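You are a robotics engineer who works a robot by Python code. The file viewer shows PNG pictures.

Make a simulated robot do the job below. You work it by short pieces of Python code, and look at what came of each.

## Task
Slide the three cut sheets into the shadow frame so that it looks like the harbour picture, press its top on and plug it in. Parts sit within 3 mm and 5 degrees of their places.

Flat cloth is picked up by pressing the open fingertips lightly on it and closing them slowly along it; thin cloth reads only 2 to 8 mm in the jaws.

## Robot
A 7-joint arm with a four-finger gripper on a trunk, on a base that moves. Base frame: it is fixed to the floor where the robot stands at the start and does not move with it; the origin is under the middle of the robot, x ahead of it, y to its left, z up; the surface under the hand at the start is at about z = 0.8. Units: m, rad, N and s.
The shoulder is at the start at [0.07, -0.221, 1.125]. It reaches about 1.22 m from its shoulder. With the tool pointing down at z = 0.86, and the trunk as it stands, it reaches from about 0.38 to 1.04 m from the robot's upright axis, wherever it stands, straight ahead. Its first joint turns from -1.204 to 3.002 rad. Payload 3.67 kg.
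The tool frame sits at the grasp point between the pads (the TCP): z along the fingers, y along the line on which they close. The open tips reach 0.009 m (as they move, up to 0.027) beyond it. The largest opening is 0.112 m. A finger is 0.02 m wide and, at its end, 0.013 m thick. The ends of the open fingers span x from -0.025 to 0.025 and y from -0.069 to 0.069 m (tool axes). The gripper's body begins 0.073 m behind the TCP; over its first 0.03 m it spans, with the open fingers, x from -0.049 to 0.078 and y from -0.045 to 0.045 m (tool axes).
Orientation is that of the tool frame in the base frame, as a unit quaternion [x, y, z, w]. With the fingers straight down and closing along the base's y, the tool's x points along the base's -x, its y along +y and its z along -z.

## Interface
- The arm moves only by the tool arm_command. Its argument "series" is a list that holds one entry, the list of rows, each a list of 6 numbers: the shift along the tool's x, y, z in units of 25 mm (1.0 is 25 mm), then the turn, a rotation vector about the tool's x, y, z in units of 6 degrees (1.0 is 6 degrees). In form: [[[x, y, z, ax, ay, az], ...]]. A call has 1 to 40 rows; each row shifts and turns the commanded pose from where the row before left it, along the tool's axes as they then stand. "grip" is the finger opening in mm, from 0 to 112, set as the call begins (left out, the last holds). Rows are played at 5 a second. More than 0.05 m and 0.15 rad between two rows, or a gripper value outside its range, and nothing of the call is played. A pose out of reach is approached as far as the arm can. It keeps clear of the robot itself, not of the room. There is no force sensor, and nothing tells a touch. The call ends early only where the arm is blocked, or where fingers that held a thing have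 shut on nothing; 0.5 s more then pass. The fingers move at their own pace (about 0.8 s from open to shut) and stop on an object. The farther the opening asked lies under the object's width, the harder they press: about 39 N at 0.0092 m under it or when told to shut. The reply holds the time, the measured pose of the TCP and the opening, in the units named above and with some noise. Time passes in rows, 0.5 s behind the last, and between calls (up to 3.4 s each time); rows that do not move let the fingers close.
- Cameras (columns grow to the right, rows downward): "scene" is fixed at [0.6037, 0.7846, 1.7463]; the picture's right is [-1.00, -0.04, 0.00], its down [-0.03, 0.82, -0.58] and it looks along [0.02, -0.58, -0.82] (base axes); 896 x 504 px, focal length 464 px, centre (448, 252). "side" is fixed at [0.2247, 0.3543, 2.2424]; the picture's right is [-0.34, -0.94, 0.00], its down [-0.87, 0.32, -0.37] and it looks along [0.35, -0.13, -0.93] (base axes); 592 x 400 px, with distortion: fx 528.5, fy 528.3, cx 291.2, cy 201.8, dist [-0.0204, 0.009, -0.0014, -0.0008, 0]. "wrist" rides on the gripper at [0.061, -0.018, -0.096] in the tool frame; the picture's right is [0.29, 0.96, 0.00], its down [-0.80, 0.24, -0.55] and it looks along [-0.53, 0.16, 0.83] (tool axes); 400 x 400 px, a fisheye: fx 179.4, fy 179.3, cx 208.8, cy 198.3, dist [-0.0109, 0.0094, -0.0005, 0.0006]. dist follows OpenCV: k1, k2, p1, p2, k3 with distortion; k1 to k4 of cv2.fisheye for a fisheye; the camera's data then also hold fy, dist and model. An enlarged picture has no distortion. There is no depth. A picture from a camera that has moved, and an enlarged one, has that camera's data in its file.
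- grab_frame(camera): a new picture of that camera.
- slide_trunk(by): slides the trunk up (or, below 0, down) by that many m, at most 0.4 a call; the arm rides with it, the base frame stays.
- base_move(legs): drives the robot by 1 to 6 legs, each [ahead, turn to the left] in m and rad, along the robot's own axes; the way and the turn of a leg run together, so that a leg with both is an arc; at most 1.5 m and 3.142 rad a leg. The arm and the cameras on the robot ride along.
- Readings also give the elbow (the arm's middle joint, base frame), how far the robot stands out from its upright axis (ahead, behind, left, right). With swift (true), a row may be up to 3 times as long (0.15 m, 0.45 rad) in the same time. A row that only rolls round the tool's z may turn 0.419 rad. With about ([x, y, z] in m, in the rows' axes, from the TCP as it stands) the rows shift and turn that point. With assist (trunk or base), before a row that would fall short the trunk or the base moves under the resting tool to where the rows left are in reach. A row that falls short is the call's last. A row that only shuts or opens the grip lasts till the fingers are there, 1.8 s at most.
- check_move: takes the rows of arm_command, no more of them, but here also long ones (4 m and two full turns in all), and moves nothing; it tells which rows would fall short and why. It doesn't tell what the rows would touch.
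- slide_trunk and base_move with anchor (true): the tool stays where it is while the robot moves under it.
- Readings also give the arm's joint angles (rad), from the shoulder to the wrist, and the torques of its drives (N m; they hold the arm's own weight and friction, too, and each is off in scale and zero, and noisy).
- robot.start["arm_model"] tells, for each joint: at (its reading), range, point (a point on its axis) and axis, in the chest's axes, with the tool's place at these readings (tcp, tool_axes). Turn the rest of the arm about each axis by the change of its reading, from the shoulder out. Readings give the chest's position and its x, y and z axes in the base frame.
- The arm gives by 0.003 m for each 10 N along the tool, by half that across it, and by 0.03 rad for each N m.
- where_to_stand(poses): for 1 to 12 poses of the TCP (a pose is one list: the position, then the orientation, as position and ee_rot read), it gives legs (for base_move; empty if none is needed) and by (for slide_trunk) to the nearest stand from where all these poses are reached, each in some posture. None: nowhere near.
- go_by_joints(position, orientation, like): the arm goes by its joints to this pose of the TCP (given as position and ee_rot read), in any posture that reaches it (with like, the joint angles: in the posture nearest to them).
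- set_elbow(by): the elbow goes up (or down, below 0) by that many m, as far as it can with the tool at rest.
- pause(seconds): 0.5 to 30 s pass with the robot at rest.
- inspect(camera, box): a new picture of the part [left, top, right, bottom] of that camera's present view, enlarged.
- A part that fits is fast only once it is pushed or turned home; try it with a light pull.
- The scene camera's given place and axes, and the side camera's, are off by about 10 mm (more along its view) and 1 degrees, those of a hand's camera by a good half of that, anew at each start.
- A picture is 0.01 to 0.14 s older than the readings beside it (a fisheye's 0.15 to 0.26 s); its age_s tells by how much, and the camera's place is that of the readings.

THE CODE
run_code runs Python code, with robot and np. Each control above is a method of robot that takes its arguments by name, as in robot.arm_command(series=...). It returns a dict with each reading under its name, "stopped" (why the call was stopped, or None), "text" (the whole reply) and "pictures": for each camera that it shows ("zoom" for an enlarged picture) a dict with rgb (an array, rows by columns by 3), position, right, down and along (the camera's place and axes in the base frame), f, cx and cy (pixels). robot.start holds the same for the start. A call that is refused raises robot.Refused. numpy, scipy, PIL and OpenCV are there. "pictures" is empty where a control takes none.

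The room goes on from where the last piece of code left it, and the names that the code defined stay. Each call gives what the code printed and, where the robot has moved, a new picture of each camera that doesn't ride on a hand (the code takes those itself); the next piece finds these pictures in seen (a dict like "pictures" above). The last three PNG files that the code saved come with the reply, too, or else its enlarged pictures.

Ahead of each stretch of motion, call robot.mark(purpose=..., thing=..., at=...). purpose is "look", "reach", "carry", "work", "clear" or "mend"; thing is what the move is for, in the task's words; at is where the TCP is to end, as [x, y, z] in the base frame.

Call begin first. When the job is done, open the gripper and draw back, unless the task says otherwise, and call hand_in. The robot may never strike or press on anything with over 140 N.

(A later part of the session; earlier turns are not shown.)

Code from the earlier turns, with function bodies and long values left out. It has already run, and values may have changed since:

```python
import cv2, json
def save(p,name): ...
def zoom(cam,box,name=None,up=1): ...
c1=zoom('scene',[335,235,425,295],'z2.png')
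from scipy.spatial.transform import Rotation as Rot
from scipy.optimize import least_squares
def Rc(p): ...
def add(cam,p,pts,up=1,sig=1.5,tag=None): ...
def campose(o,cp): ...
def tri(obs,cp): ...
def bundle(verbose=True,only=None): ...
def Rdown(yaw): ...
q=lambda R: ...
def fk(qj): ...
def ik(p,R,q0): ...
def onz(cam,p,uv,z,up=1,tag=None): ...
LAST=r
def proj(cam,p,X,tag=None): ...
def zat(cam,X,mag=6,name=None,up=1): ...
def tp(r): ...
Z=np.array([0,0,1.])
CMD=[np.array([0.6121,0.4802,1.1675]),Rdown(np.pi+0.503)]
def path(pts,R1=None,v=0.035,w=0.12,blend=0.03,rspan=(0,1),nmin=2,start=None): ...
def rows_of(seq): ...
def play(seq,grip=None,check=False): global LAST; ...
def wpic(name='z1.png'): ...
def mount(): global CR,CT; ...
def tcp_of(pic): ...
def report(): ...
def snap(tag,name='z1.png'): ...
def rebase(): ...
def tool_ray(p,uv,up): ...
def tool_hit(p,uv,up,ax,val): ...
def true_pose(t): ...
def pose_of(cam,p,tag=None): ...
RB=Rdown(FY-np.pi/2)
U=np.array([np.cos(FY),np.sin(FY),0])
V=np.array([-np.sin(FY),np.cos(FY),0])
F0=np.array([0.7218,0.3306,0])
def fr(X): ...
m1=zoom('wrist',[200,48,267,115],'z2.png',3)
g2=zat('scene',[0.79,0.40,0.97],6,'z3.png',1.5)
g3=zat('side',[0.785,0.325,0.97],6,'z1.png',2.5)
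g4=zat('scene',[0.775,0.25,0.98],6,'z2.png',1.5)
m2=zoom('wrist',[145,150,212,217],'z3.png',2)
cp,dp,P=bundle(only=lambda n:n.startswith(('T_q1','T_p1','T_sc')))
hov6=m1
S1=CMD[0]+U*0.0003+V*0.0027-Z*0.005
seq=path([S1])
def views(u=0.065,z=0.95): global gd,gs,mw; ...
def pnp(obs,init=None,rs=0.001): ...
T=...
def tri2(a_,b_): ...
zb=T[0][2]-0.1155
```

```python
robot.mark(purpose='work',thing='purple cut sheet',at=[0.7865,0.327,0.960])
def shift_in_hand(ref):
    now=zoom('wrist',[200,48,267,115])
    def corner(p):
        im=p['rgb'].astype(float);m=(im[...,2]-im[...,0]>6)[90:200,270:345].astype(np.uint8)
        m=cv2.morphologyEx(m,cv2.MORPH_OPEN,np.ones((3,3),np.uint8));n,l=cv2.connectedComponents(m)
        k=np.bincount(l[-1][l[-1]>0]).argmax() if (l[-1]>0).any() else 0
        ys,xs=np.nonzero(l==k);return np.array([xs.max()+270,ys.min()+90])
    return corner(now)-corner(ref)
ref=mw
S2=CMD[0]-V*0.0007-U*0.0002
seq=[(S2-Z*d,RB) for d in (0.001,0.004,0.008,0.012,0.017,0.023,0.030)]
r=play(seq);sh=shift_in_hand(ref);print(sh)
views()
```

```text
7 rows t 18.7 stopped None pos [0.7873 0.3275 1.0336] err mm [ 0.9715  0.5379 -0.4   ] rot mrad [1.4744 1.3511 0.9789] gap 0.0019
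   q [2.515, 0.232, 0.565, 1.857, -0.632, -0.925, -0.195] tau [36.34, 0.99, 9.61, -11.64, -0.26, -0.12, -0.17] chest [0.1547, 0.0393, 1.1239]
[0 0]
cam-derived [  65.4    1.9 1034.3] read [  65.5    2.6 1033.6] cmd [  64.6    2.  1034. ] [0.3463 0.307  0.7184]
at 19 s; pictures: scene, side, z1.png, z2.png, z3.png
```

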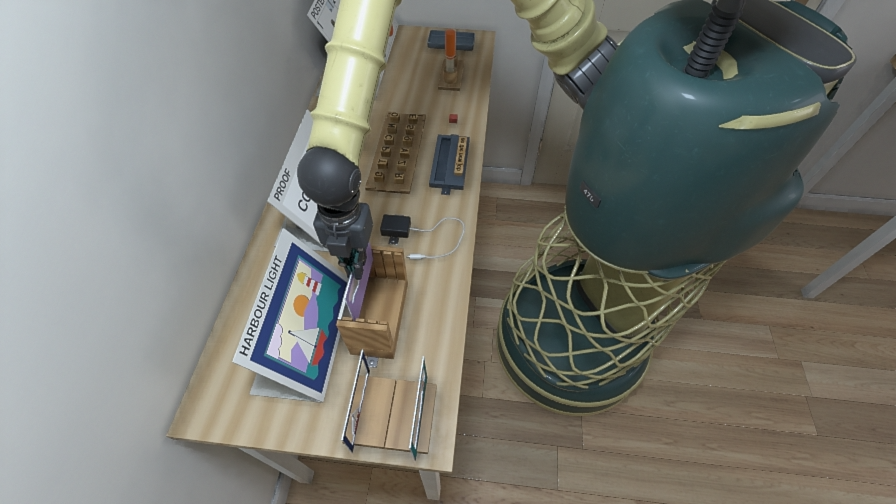

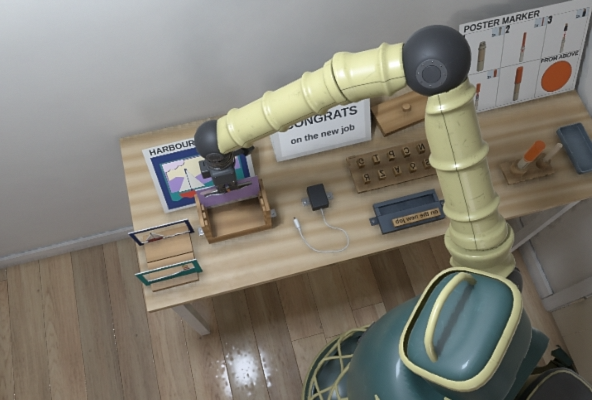

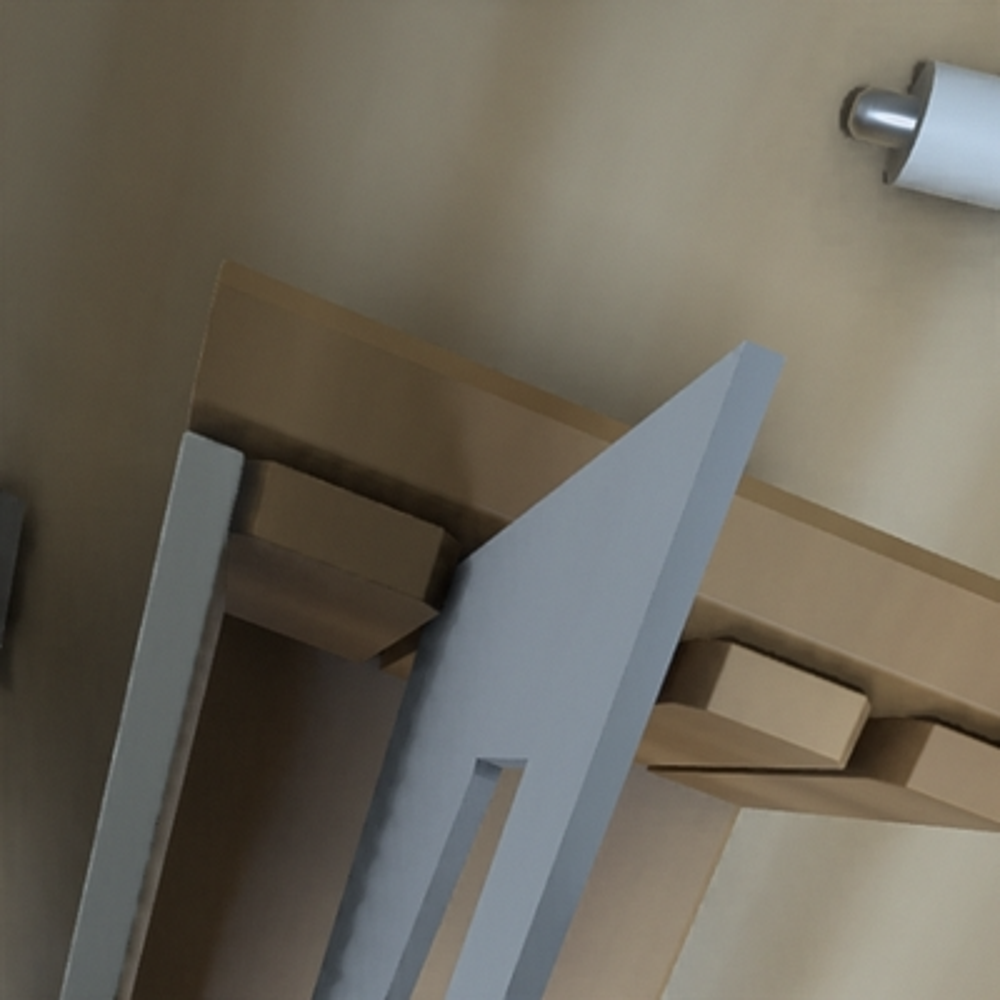

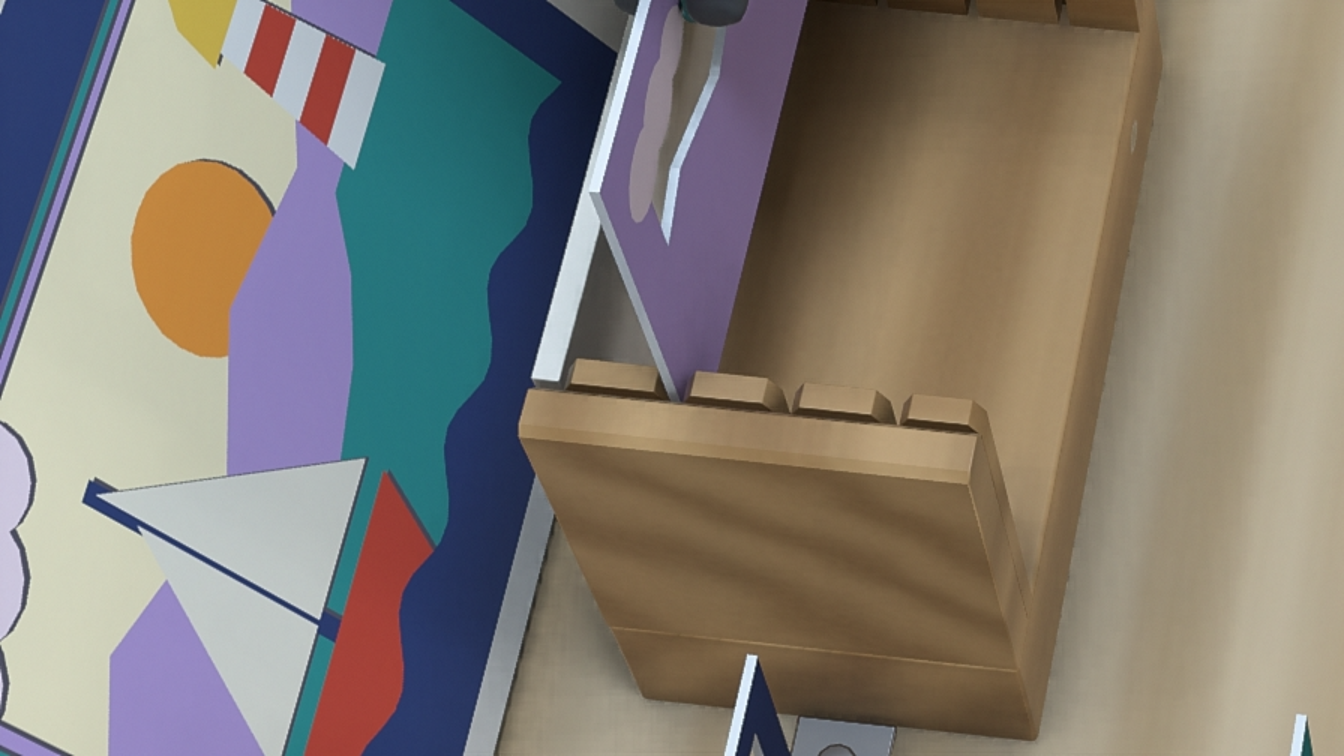

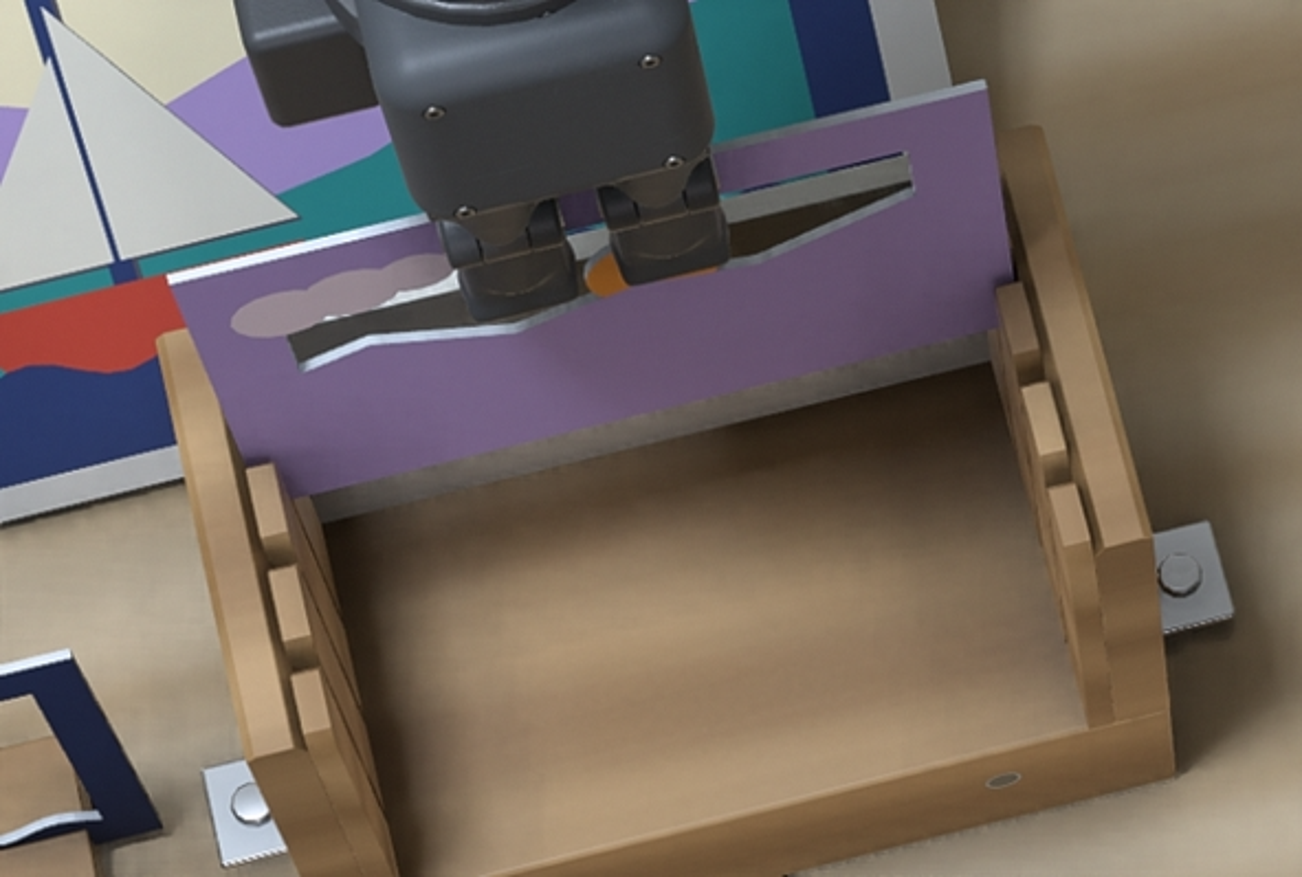

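```python
S3=CMD[0]-V*0.0005;S3[2]=0.9595
seq=path([S3],v=0.008)
r=play(seq);sh=shift_in_hand(ref);print(sh)
views()
```

```text
12 rows t 21.4 stopped None pos [0.7877 0.3251 0.9588] err mm [ 1.4151 -1.364  -0.7   ] rot mrad [0.1234 2.8255 0.9789] gap 0.0019
   q [2.431, 0.199, 0.524, 1.887, -0.686, -0.798, -0.159] tau [38.93, 1.59, 9.29, -10.32, -0.25, -0.03, -0.11] chest [0.1538, 0.0376, 1.1262]
[0 0]
cam-derived [ 66.    0.5 958.7] read [ 66.1   0.3 958.8] cmd [ 64.6   1.5 959.5] [1.1736 0.5071 0.3702]
at 21 s; pictures: scene, side, z1.png, z2.png, z3.png
```

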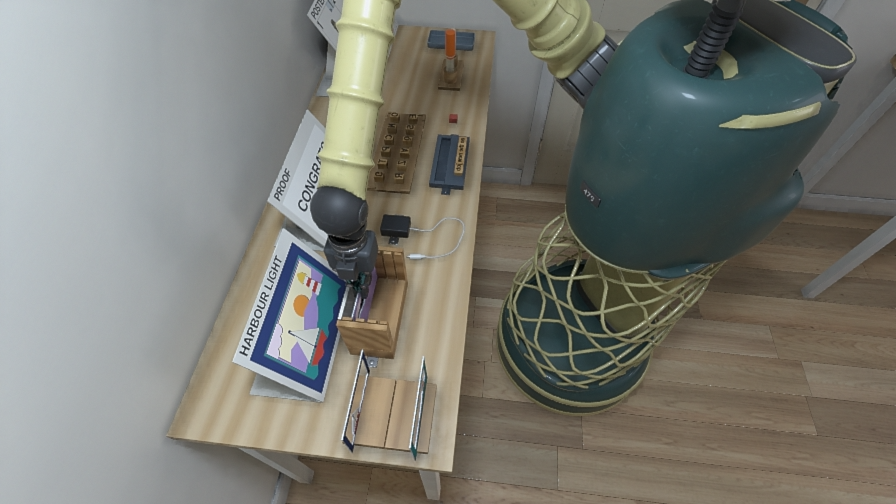

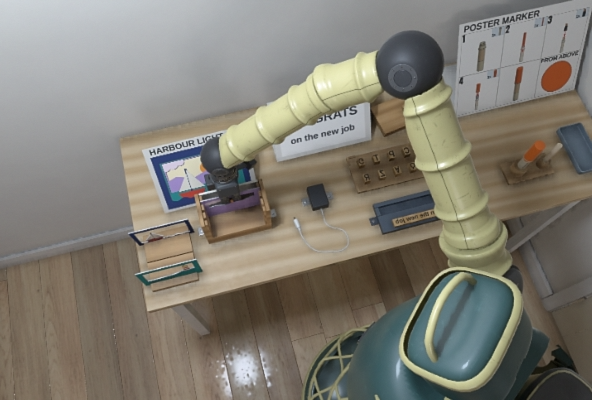

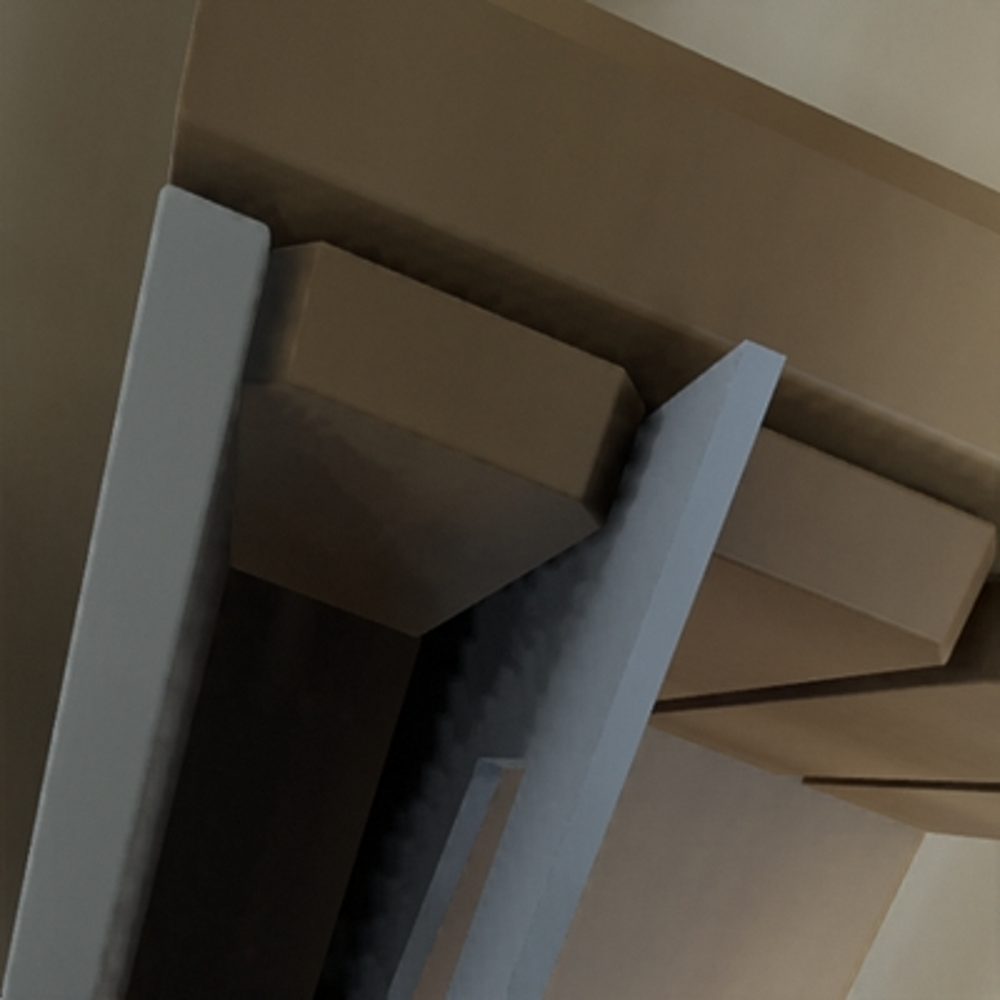

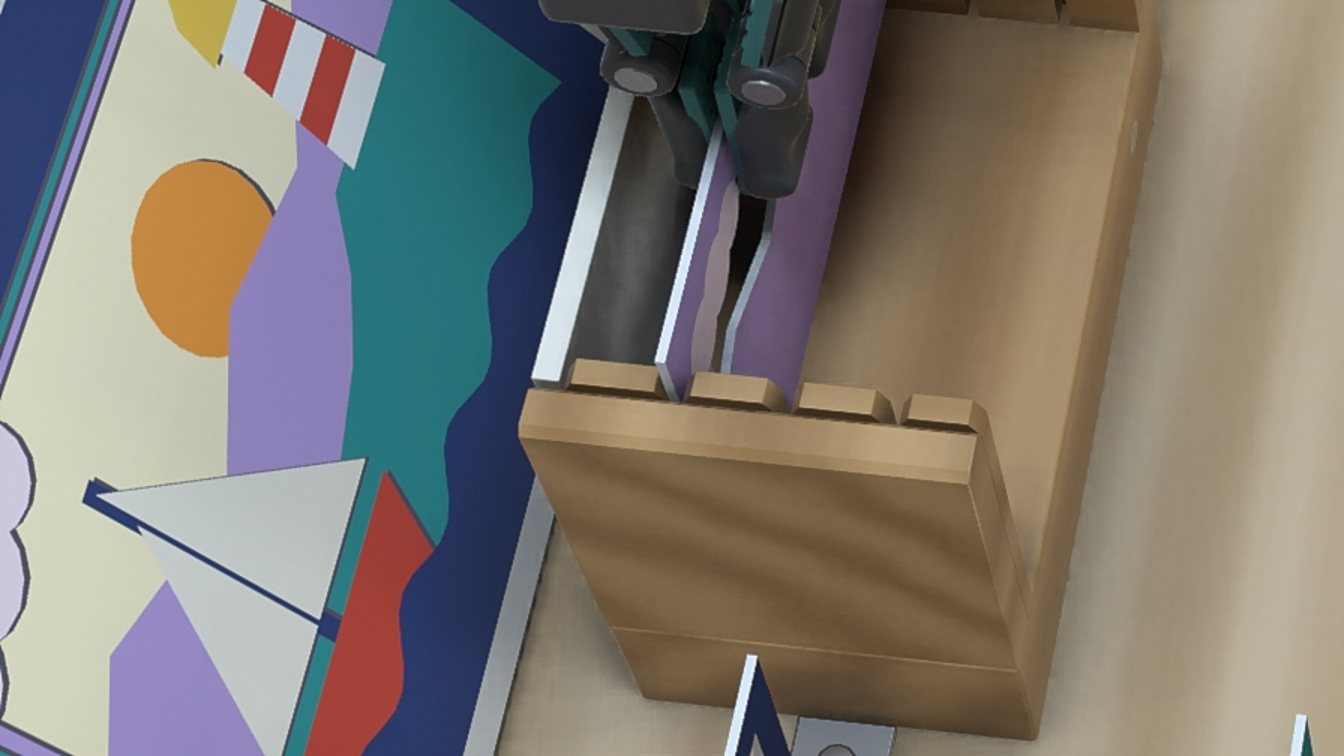

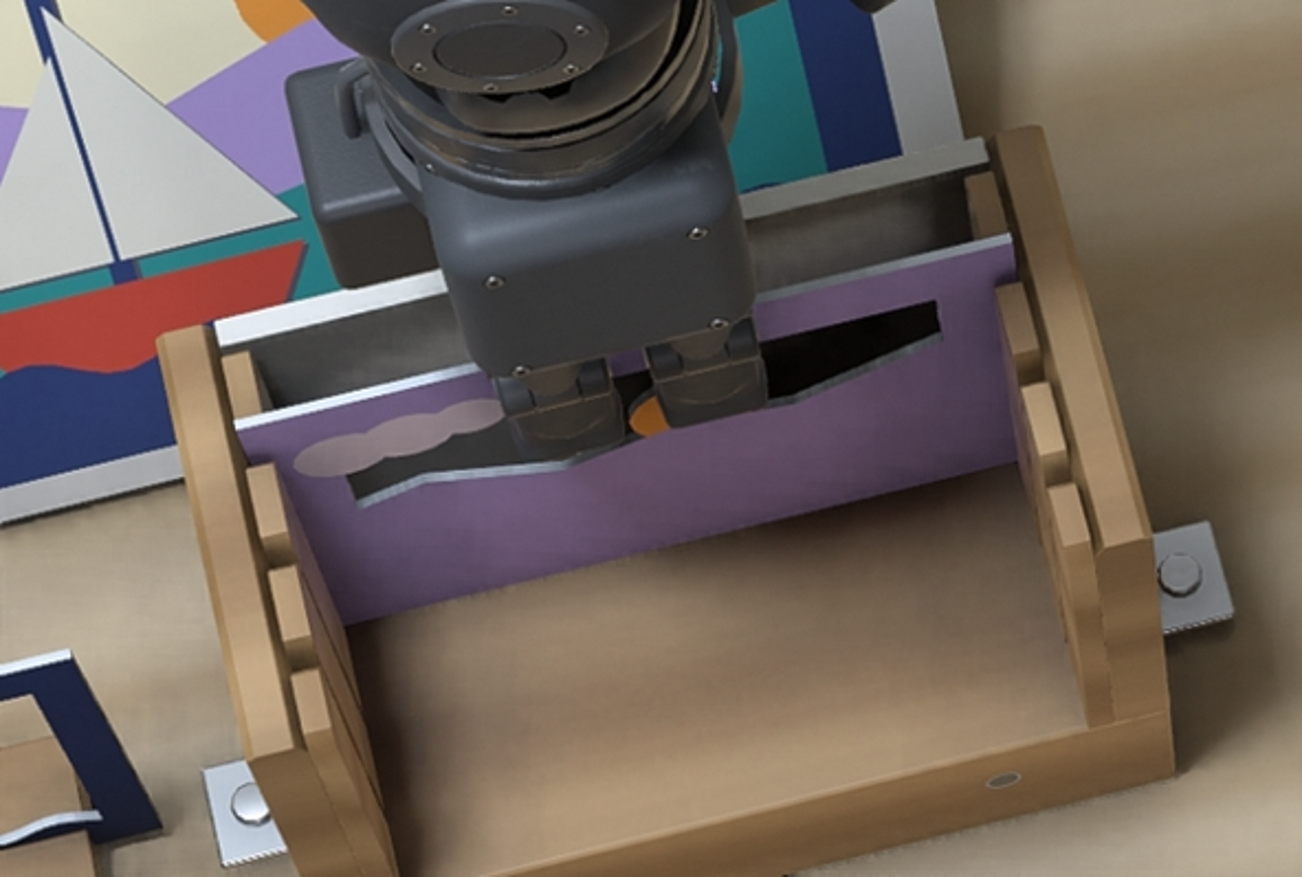

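```python
seat=dict(mw=mw,gs=gs,gd=gd)
print('purple TL',fr(tri2(('scene',gs,(661,363),1.5),('side',gd,(236,426),2.2))))
up=CMD[0]+Z*0.04
robot.mark(purpose='clear',thing='purple cut sheet',at=[float(x) for x in up])
r=play([(CMD[0],CMD[1])]*2+path([up],v=0.02),grip=12)
GT=np.array([0.6652,0.5416,0.9195])
robot.mark(purpose='reach',thing='teal cut sheet',at=[float(x) for x in GT])
seq=path([[GT[0],GT[1],1.005],GT+Z*0.03],v=0.035,blend=0.045)
seq=seq[:-1]+[(GT+Z*d,RB) for d in (0.022,0.011,0.003,0)]
r=play(seq,grip=22,check=True)
m1=zoom('wrist',[185,55,300,170],'z1.png',3)
m2=zoom('wrist',[150,215,217,282],'z2.png',2)
gd=zat('side',F0+U*0.045+Z*0.95,6,'z3.png',2.2)
```

```text
purple TL [ 65.752   80.0831 958.9364]
6 rows t 23.2 stopped None pos [0.787  0.3247 0.9968] err mm [ 0.7151 -1.764  -2.7   ] rot mrad [ 2.8255 -0.1234  0.9789] gap 0.012
   q [2.478, 0.218, 0.541, 1.878, -0.654, -0.859, -0.182] tau [37.19, 0.45, 9.59, -11.54, 0.05, -0.26, -0.18] chest [0.1538, 0.0375, 1.1262]
14 rows t 26.5 stopped None pos [0.6662 0.5415 0.9194] err mm [ 1.  -0.1 -0.1] rot mrad [2.9489 2.7022 0.9789] gap 0.0221
   q [2.292, -0.166, 0.691, 1.609, -0.562, -0.829, 0.016] tau [40.46, 12.92, 8.51, -11.38, -0.07, -0.09, 0.02] chest [0.1535, 0.0386, 1.1244]
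at 26 s; pictures: scene, side, z1.png, z2.png, z3.png
```

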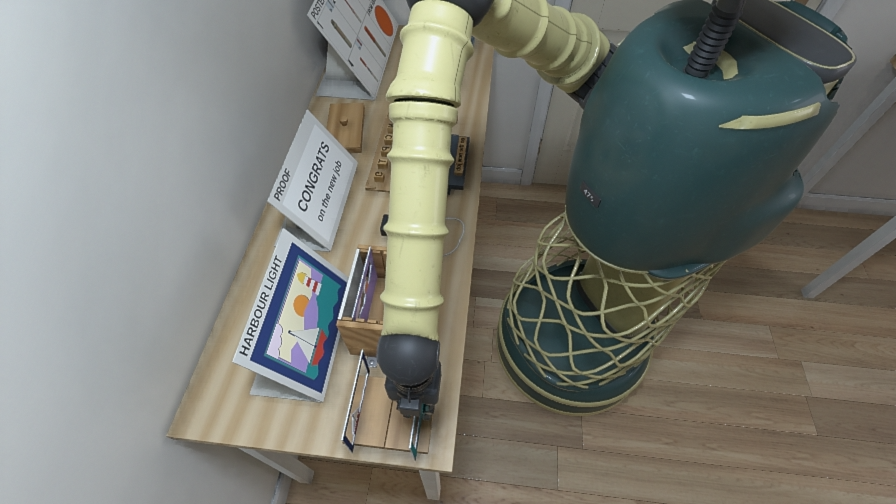

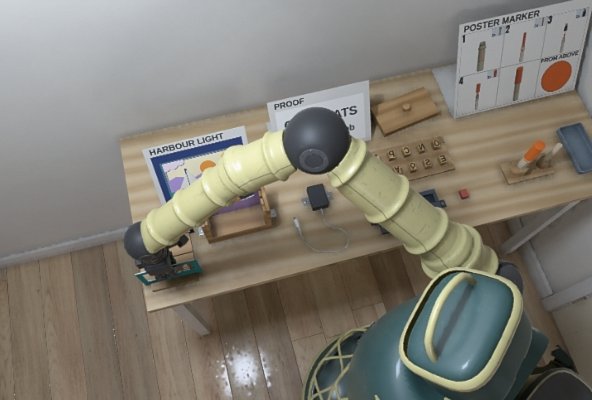

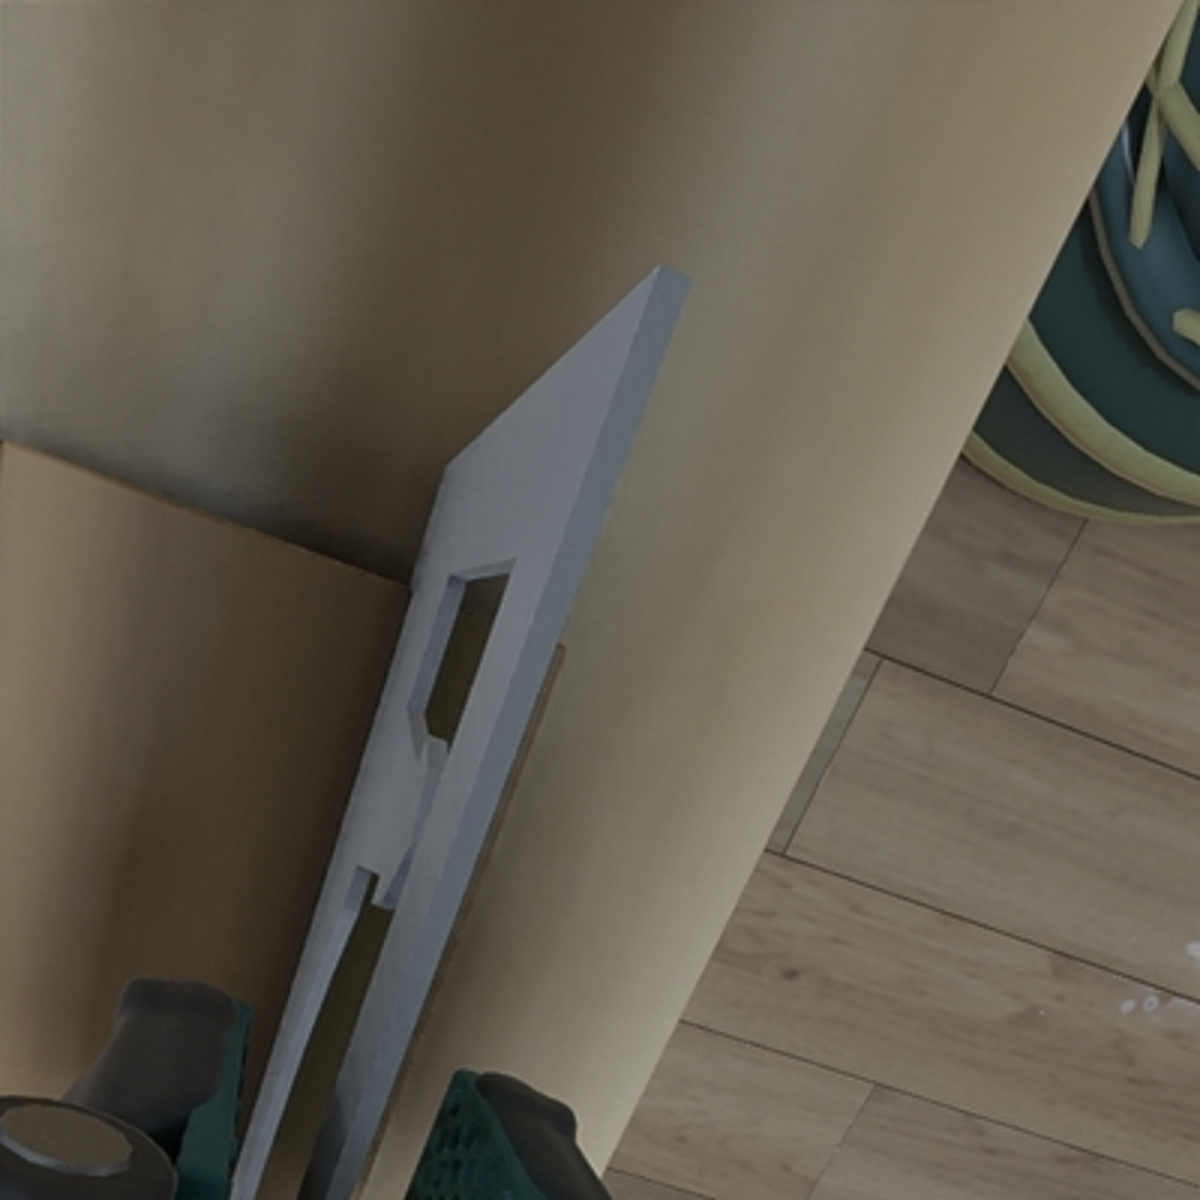

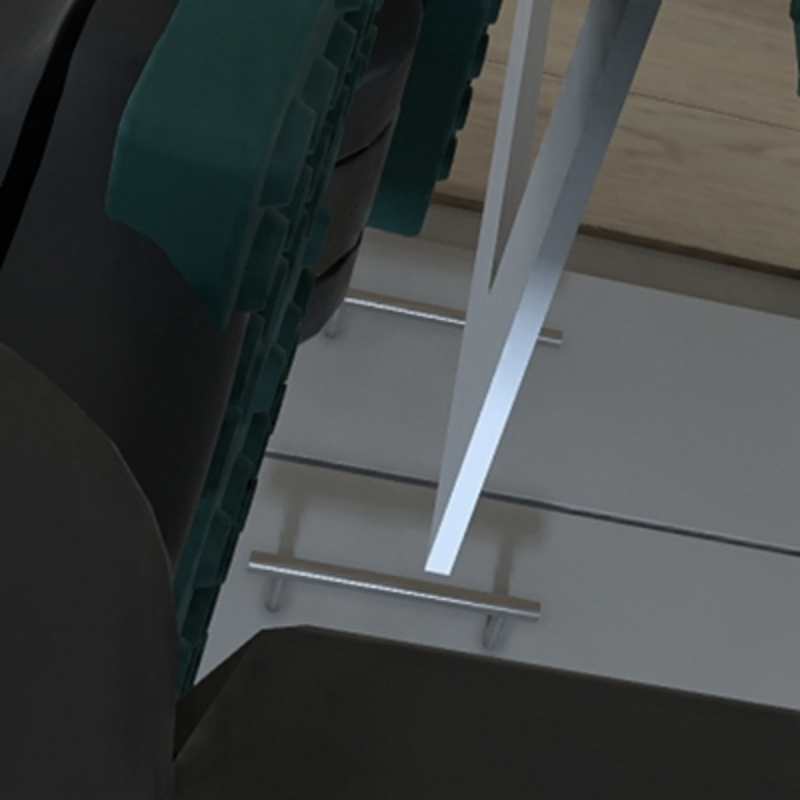

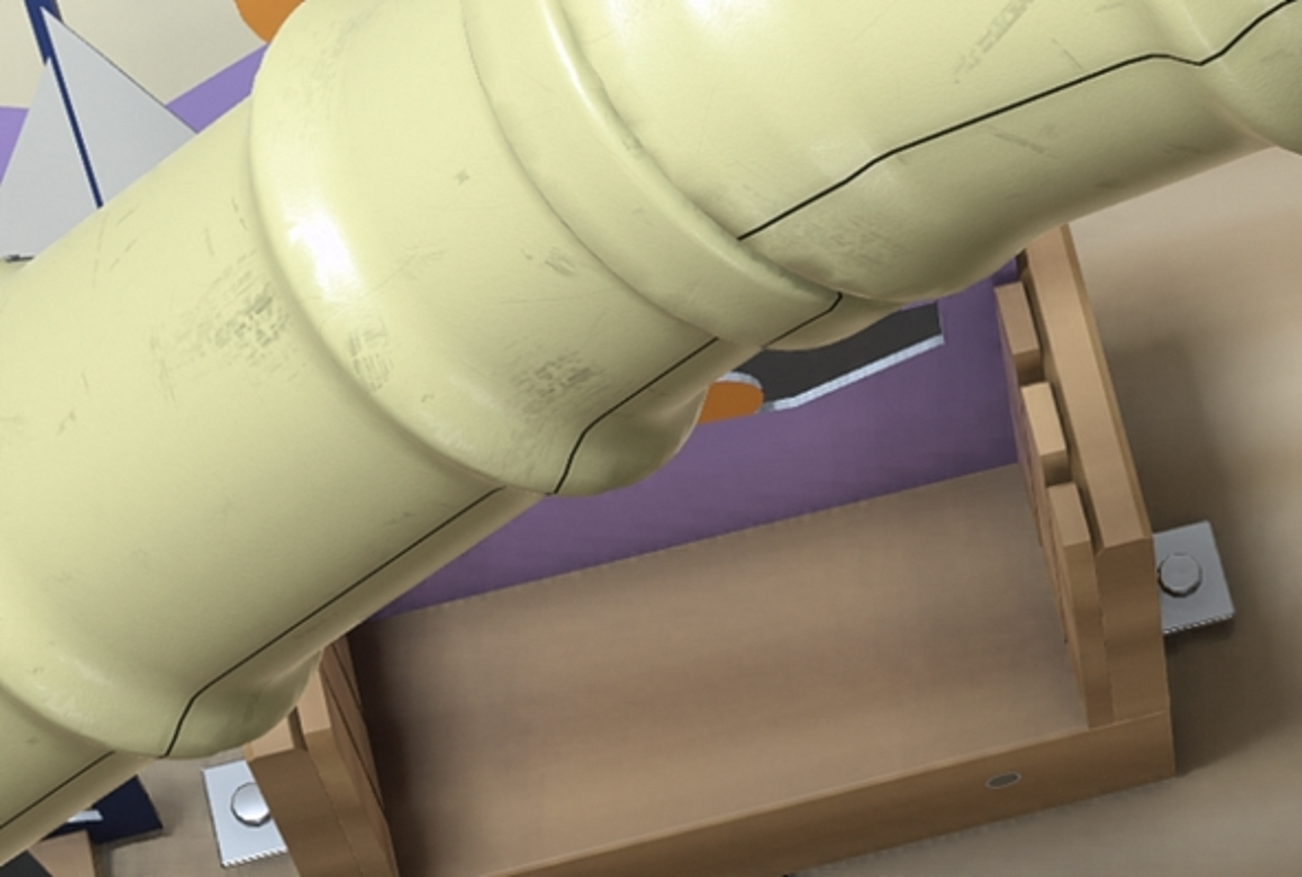

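```python
from scipy.optimize import brentq
def sheet_in_tool(m1,tr,br,m2,tl):
    z=brentq(lambda z:np.linalg.norm(tool_hit(m1,tr,3,2,z)-tool_hit(m2,tl,2,2,z))-0.160,-0.02,0.03)
    a_,b_,c_=tool_hit(m1,tr,3,2,z),tool_hit(m2,tl,2,2,z),tool_hit(m1,br,3,2,z+0.116)+[0,0.00105,0]
    print('TR',a_*1000,'TL',b_*1000,'BR centre',c_*1000)
sheet_in_tool(m1,(676,270),(446,468),m2,(436,573))
sheet_in_tool(m1,(681,287),(438,469),m2,(459,537))
print(Rot.from_matrix(tcp_of(m1)[1]@RB.T).as_rotvec()*1000,(tcp_of(m1)[0]-CMD[0])*1000)
print('held purple',tool_hit(hov6,(920,418),3,1,0)*1000,tool_hit(hov6,(527,696),3,2,0.116)*1000)
```

```text
TR [80.3568 -1.5798 -1.8904] TL [-79.643   -1.8312  -1.8904] BR centre [ 80.5571   1.0913 114.1096]
TR [80.6135 -0.2202  1.6805] TL [-79.3865  -0.3237   1.6805] BR centre [ 80.5124   0.3793 117.6805]
[2.6506 1.1153 1.8726] [ 0.5173  0.4788 -0.6865]
held purple [80.4419  0.     -2.1693] [ 81.2225  -0.6139 116.    ]
at 26 s; pictures: none, as the robot has not moved
```

```python
G=CMD[0]-U*0.0006
r=play([(G,RB)]*3,grip=0)
ref=zoom('wrist',[200,48,267,115])
def carry_rows(G,u,vv):
    S=F0+U*u+V*vv;S[2]=1.0645;top=1.096
    seq=[(G+Z*d,RB) for d in (0.002,0.005,0.009,0.013,0.018)]
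    seq+=path([[G[0],G[1],top],[S[0],S[1],top],S+Z*0.002],RB,blend=[0.03,0.022],v=0.03,start=seq[-1])
    seq+=[(S+Z*0.0003,RB),(S,RB)]
    return seq
assert 0.001<r['finger_gap']<0.003
tgt=F0+U*0.042+Z*0.958
robot.mark(purpose='carry',thing='teal cut sheet',at=[float(x) for x in tgt])
r=play(carry_rows(G,0.0416,0.002),check=True)
if r['stopped']: CMD[0],CMD[1]=tp(r)
print(shift_in_hand(ref))
views()
```

```text
3 rows t 27.4 stopped None pos [0.665  0.542  0.9182] err mm [ 0.3977  0.3477 -1.3   ] rot mrad [2.9489 2.7022 0.9789] gap 0.0017
   q [2.292, -0.166, 0.691, 1.611, -0.562, -0.829, 0.017] tau [39.94, 12.78, 8.48, -11.99, -0.07, -0.18, -0.11] chest [0.1534, 0.0387, 1.1244]
23 rows t 32.1 stopped None pos [0.7642 0.3269 1.0627] err mm [ 0.784  -2.0667 -1.8   ] rot mrad [2.9489 2.7022 0.9789] gap 0.0017
   q [2.553, 0.25, 0.611, 1.88, -0.63, -0.967, -0.159] tau [35.49, 0.27, 10.48, -11.47, 0.0, -0.16, -0.1] chest [0.1535, 0.0386, 1.1243]
[0 0]
cam-derived [  41.3    2.4 1062.9] read [  42.6    0.  1062.7] cmd [  41.6    2.  1064.5] [2.5204 0.0673 0.5038]
at 32 s; pictures: scene, side, z1.png, z2.png, z3.png
```

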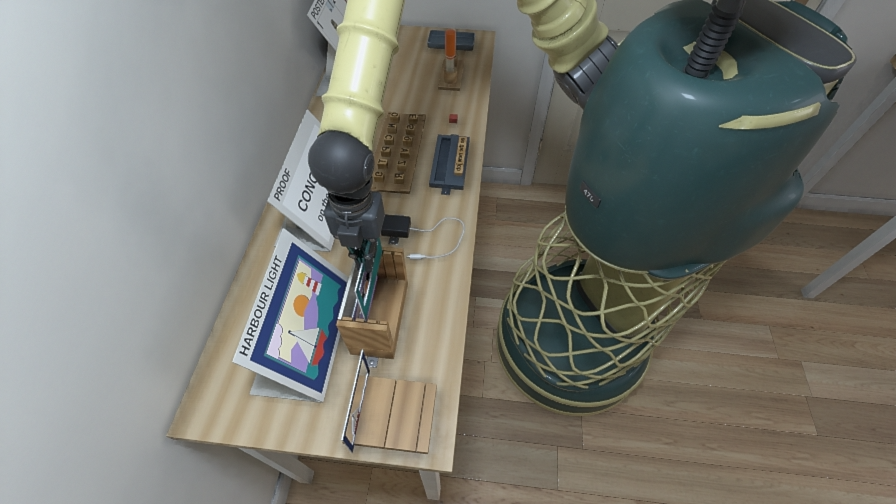

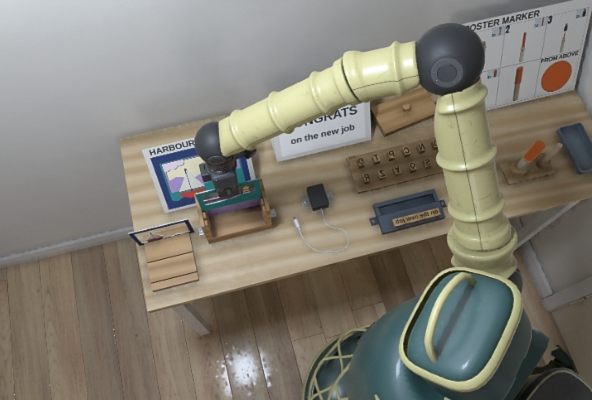

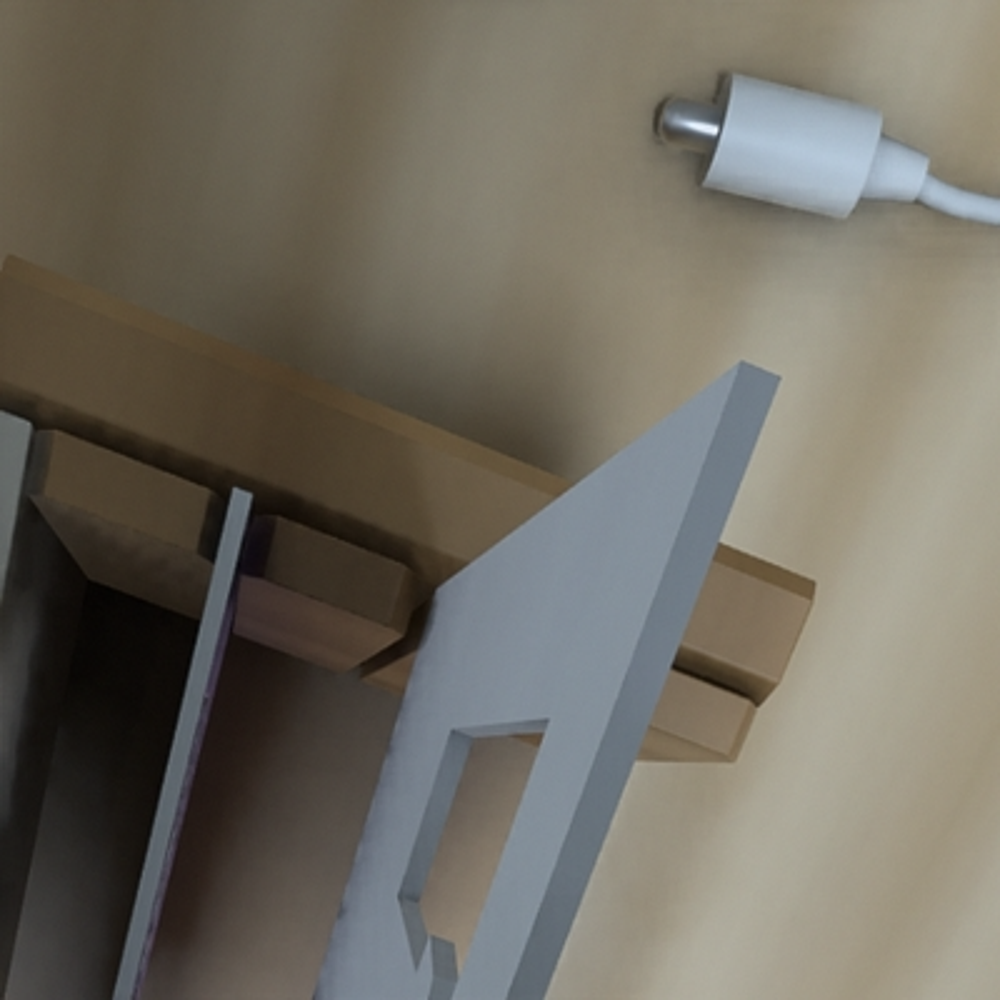

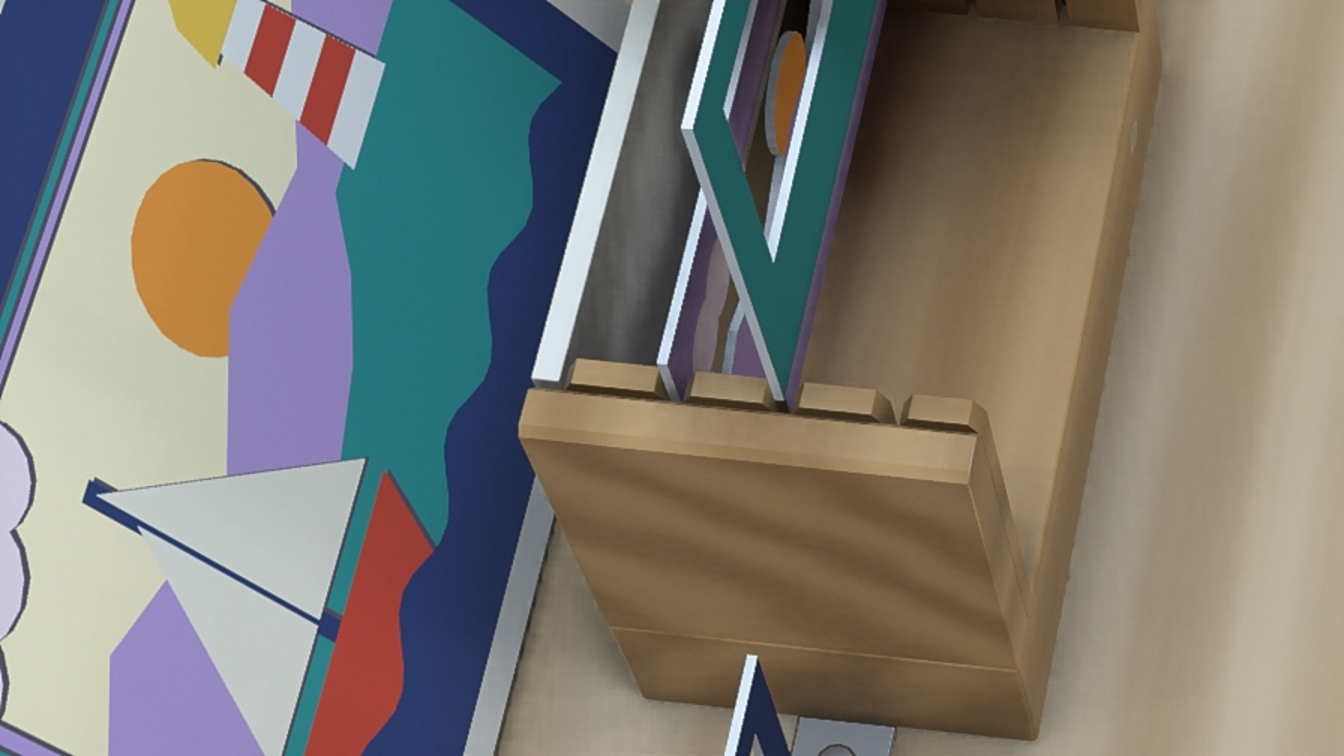

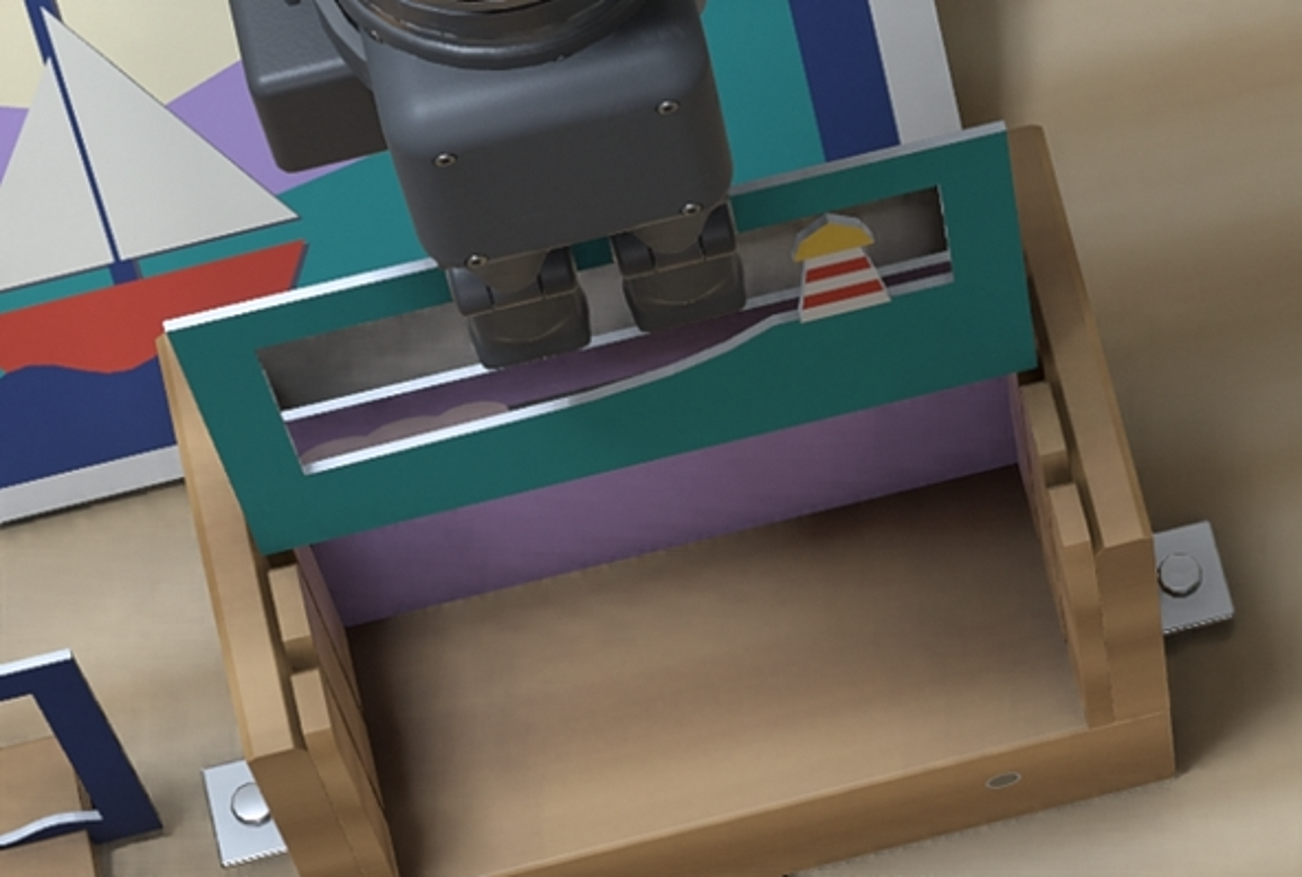

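```python
T=pnp([(mw,dict(topFRin=(779,685),r1b=(756,703),r1c=(733,760),r4a=(54,429),r4b=(210,487),r4c=(196,554)),2.5)])
zb=T[0][2]-0.1145
print(fr(T[0]),'wrist BR back',fr(onz('wrist',mw,(437,589),zb,2.5,T)),'rib3 front',fr(onz('wrist',mw,(405,566),0.9464,2.5,T)))
print('TL',fr(tri2(('scene',gs,(688,128),1.5),('side',gd,(165,326),2.2))),'BL front',fr(tri2(('scene',gs,(785,401),1.5),('side',gd,(261,556),2.2))))
print(fr(onz('scene',gs,(780,400),zb,1.5)),fr(onz('side',gd,(261,556),zb,2.2)),fr(onz('side',gd,(1036,367),zb,2.2)))
print('left mouth',fr(onz('scene',gs,(766,402),0.946,1.5)),fr(onz('scene',gs,(804,406),0.946,1.5)))
plugpic=(mw,T)
```

```text
pnp rms 0.3182467376661801
[  41.756     0.5496 1063.2688] wrist BR back [ 42.3563 -79.3737 948.7688] rib3 front [ 46.3397 -80.4999 946.4   ]
TL [  41.9525   81.0564 1064.7858] BL front [ 40.8511  81.4351 949.5972]
[ 42.0128  81.0116 948.7688] [ 41.3292  81.4633 948.7688] [ 41.1757 -78.7765 948.7688]
left mouth [ 45.5015  80.5394 946.    ] [ 37.4405  80.5495 946.    ]
at 32 s; pictures: none, as the robot has not moved
```

```python
def slide(du,dv,thing):
    S2=CMD[0]+V*dv+U*du;S3=S2.copy();S3[2]=0.9587
    robot.mark(purpose='work',thing=thing,at=[float(x) for x in S3])
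    r=play([(S2-Z*d,RB) for d in (0.001,0.004,0.008,0.012,0.017,0.023,0.030)]);sh=shift_in_hand(ref);print(sh)
    if r['stopped'] or np.abs(sh).max()>2 or r['position'][2]-CMD[0][2]>0.0025: print('HOLD');return
    r=play(path([S3],v=0.008));print(shift_in_hand(ref))
slide(0.0,-0.0009,'teal cut sheet')
views()
```

```text
7 rows t 34.0 stopped None pos [0.7625 0.3275 1.0336] err mm [-0.8376 -0.5701 -0.9   ] rot mrad [ 2.8255 -0.1234  0.9789] gap 0.0017
   q [2.527, 0.234, 0.59, 1.901, -0.648, -0.913, -0.147] tau [36.32, 1.7, 9.78, -11.47, -0.03, -0.11, 0.02] chest [0.1534, 0.0384, 1.1243]
[0 1]
12 rows t 36.7 stopped None pos [0.7635 0.3277 0.9563] err mm [ 0.1624 -0.3701 -2.4   ] rot mrad [0.1234 2.8255 0.9789] gap 0.0017
   q [2.438, 0.195, 0.546, 1.925, -0.707, -0.785, -0.106] tau [37.65, 1.96, 9.34, -10.23, -0.02, -0.13, -0.11] chest [0.1534, 0.0385, 1.1249]
[0 0]
cam-derived [ 42.4   2.  957.6] read [ 41.8   0.7 956.3] cmd [ 41.6   1.1 958.7] [4.0126 1.9144 0.4468]
at 37 s; pictures: scene, side, z1.png, z2.png, z3.png
```

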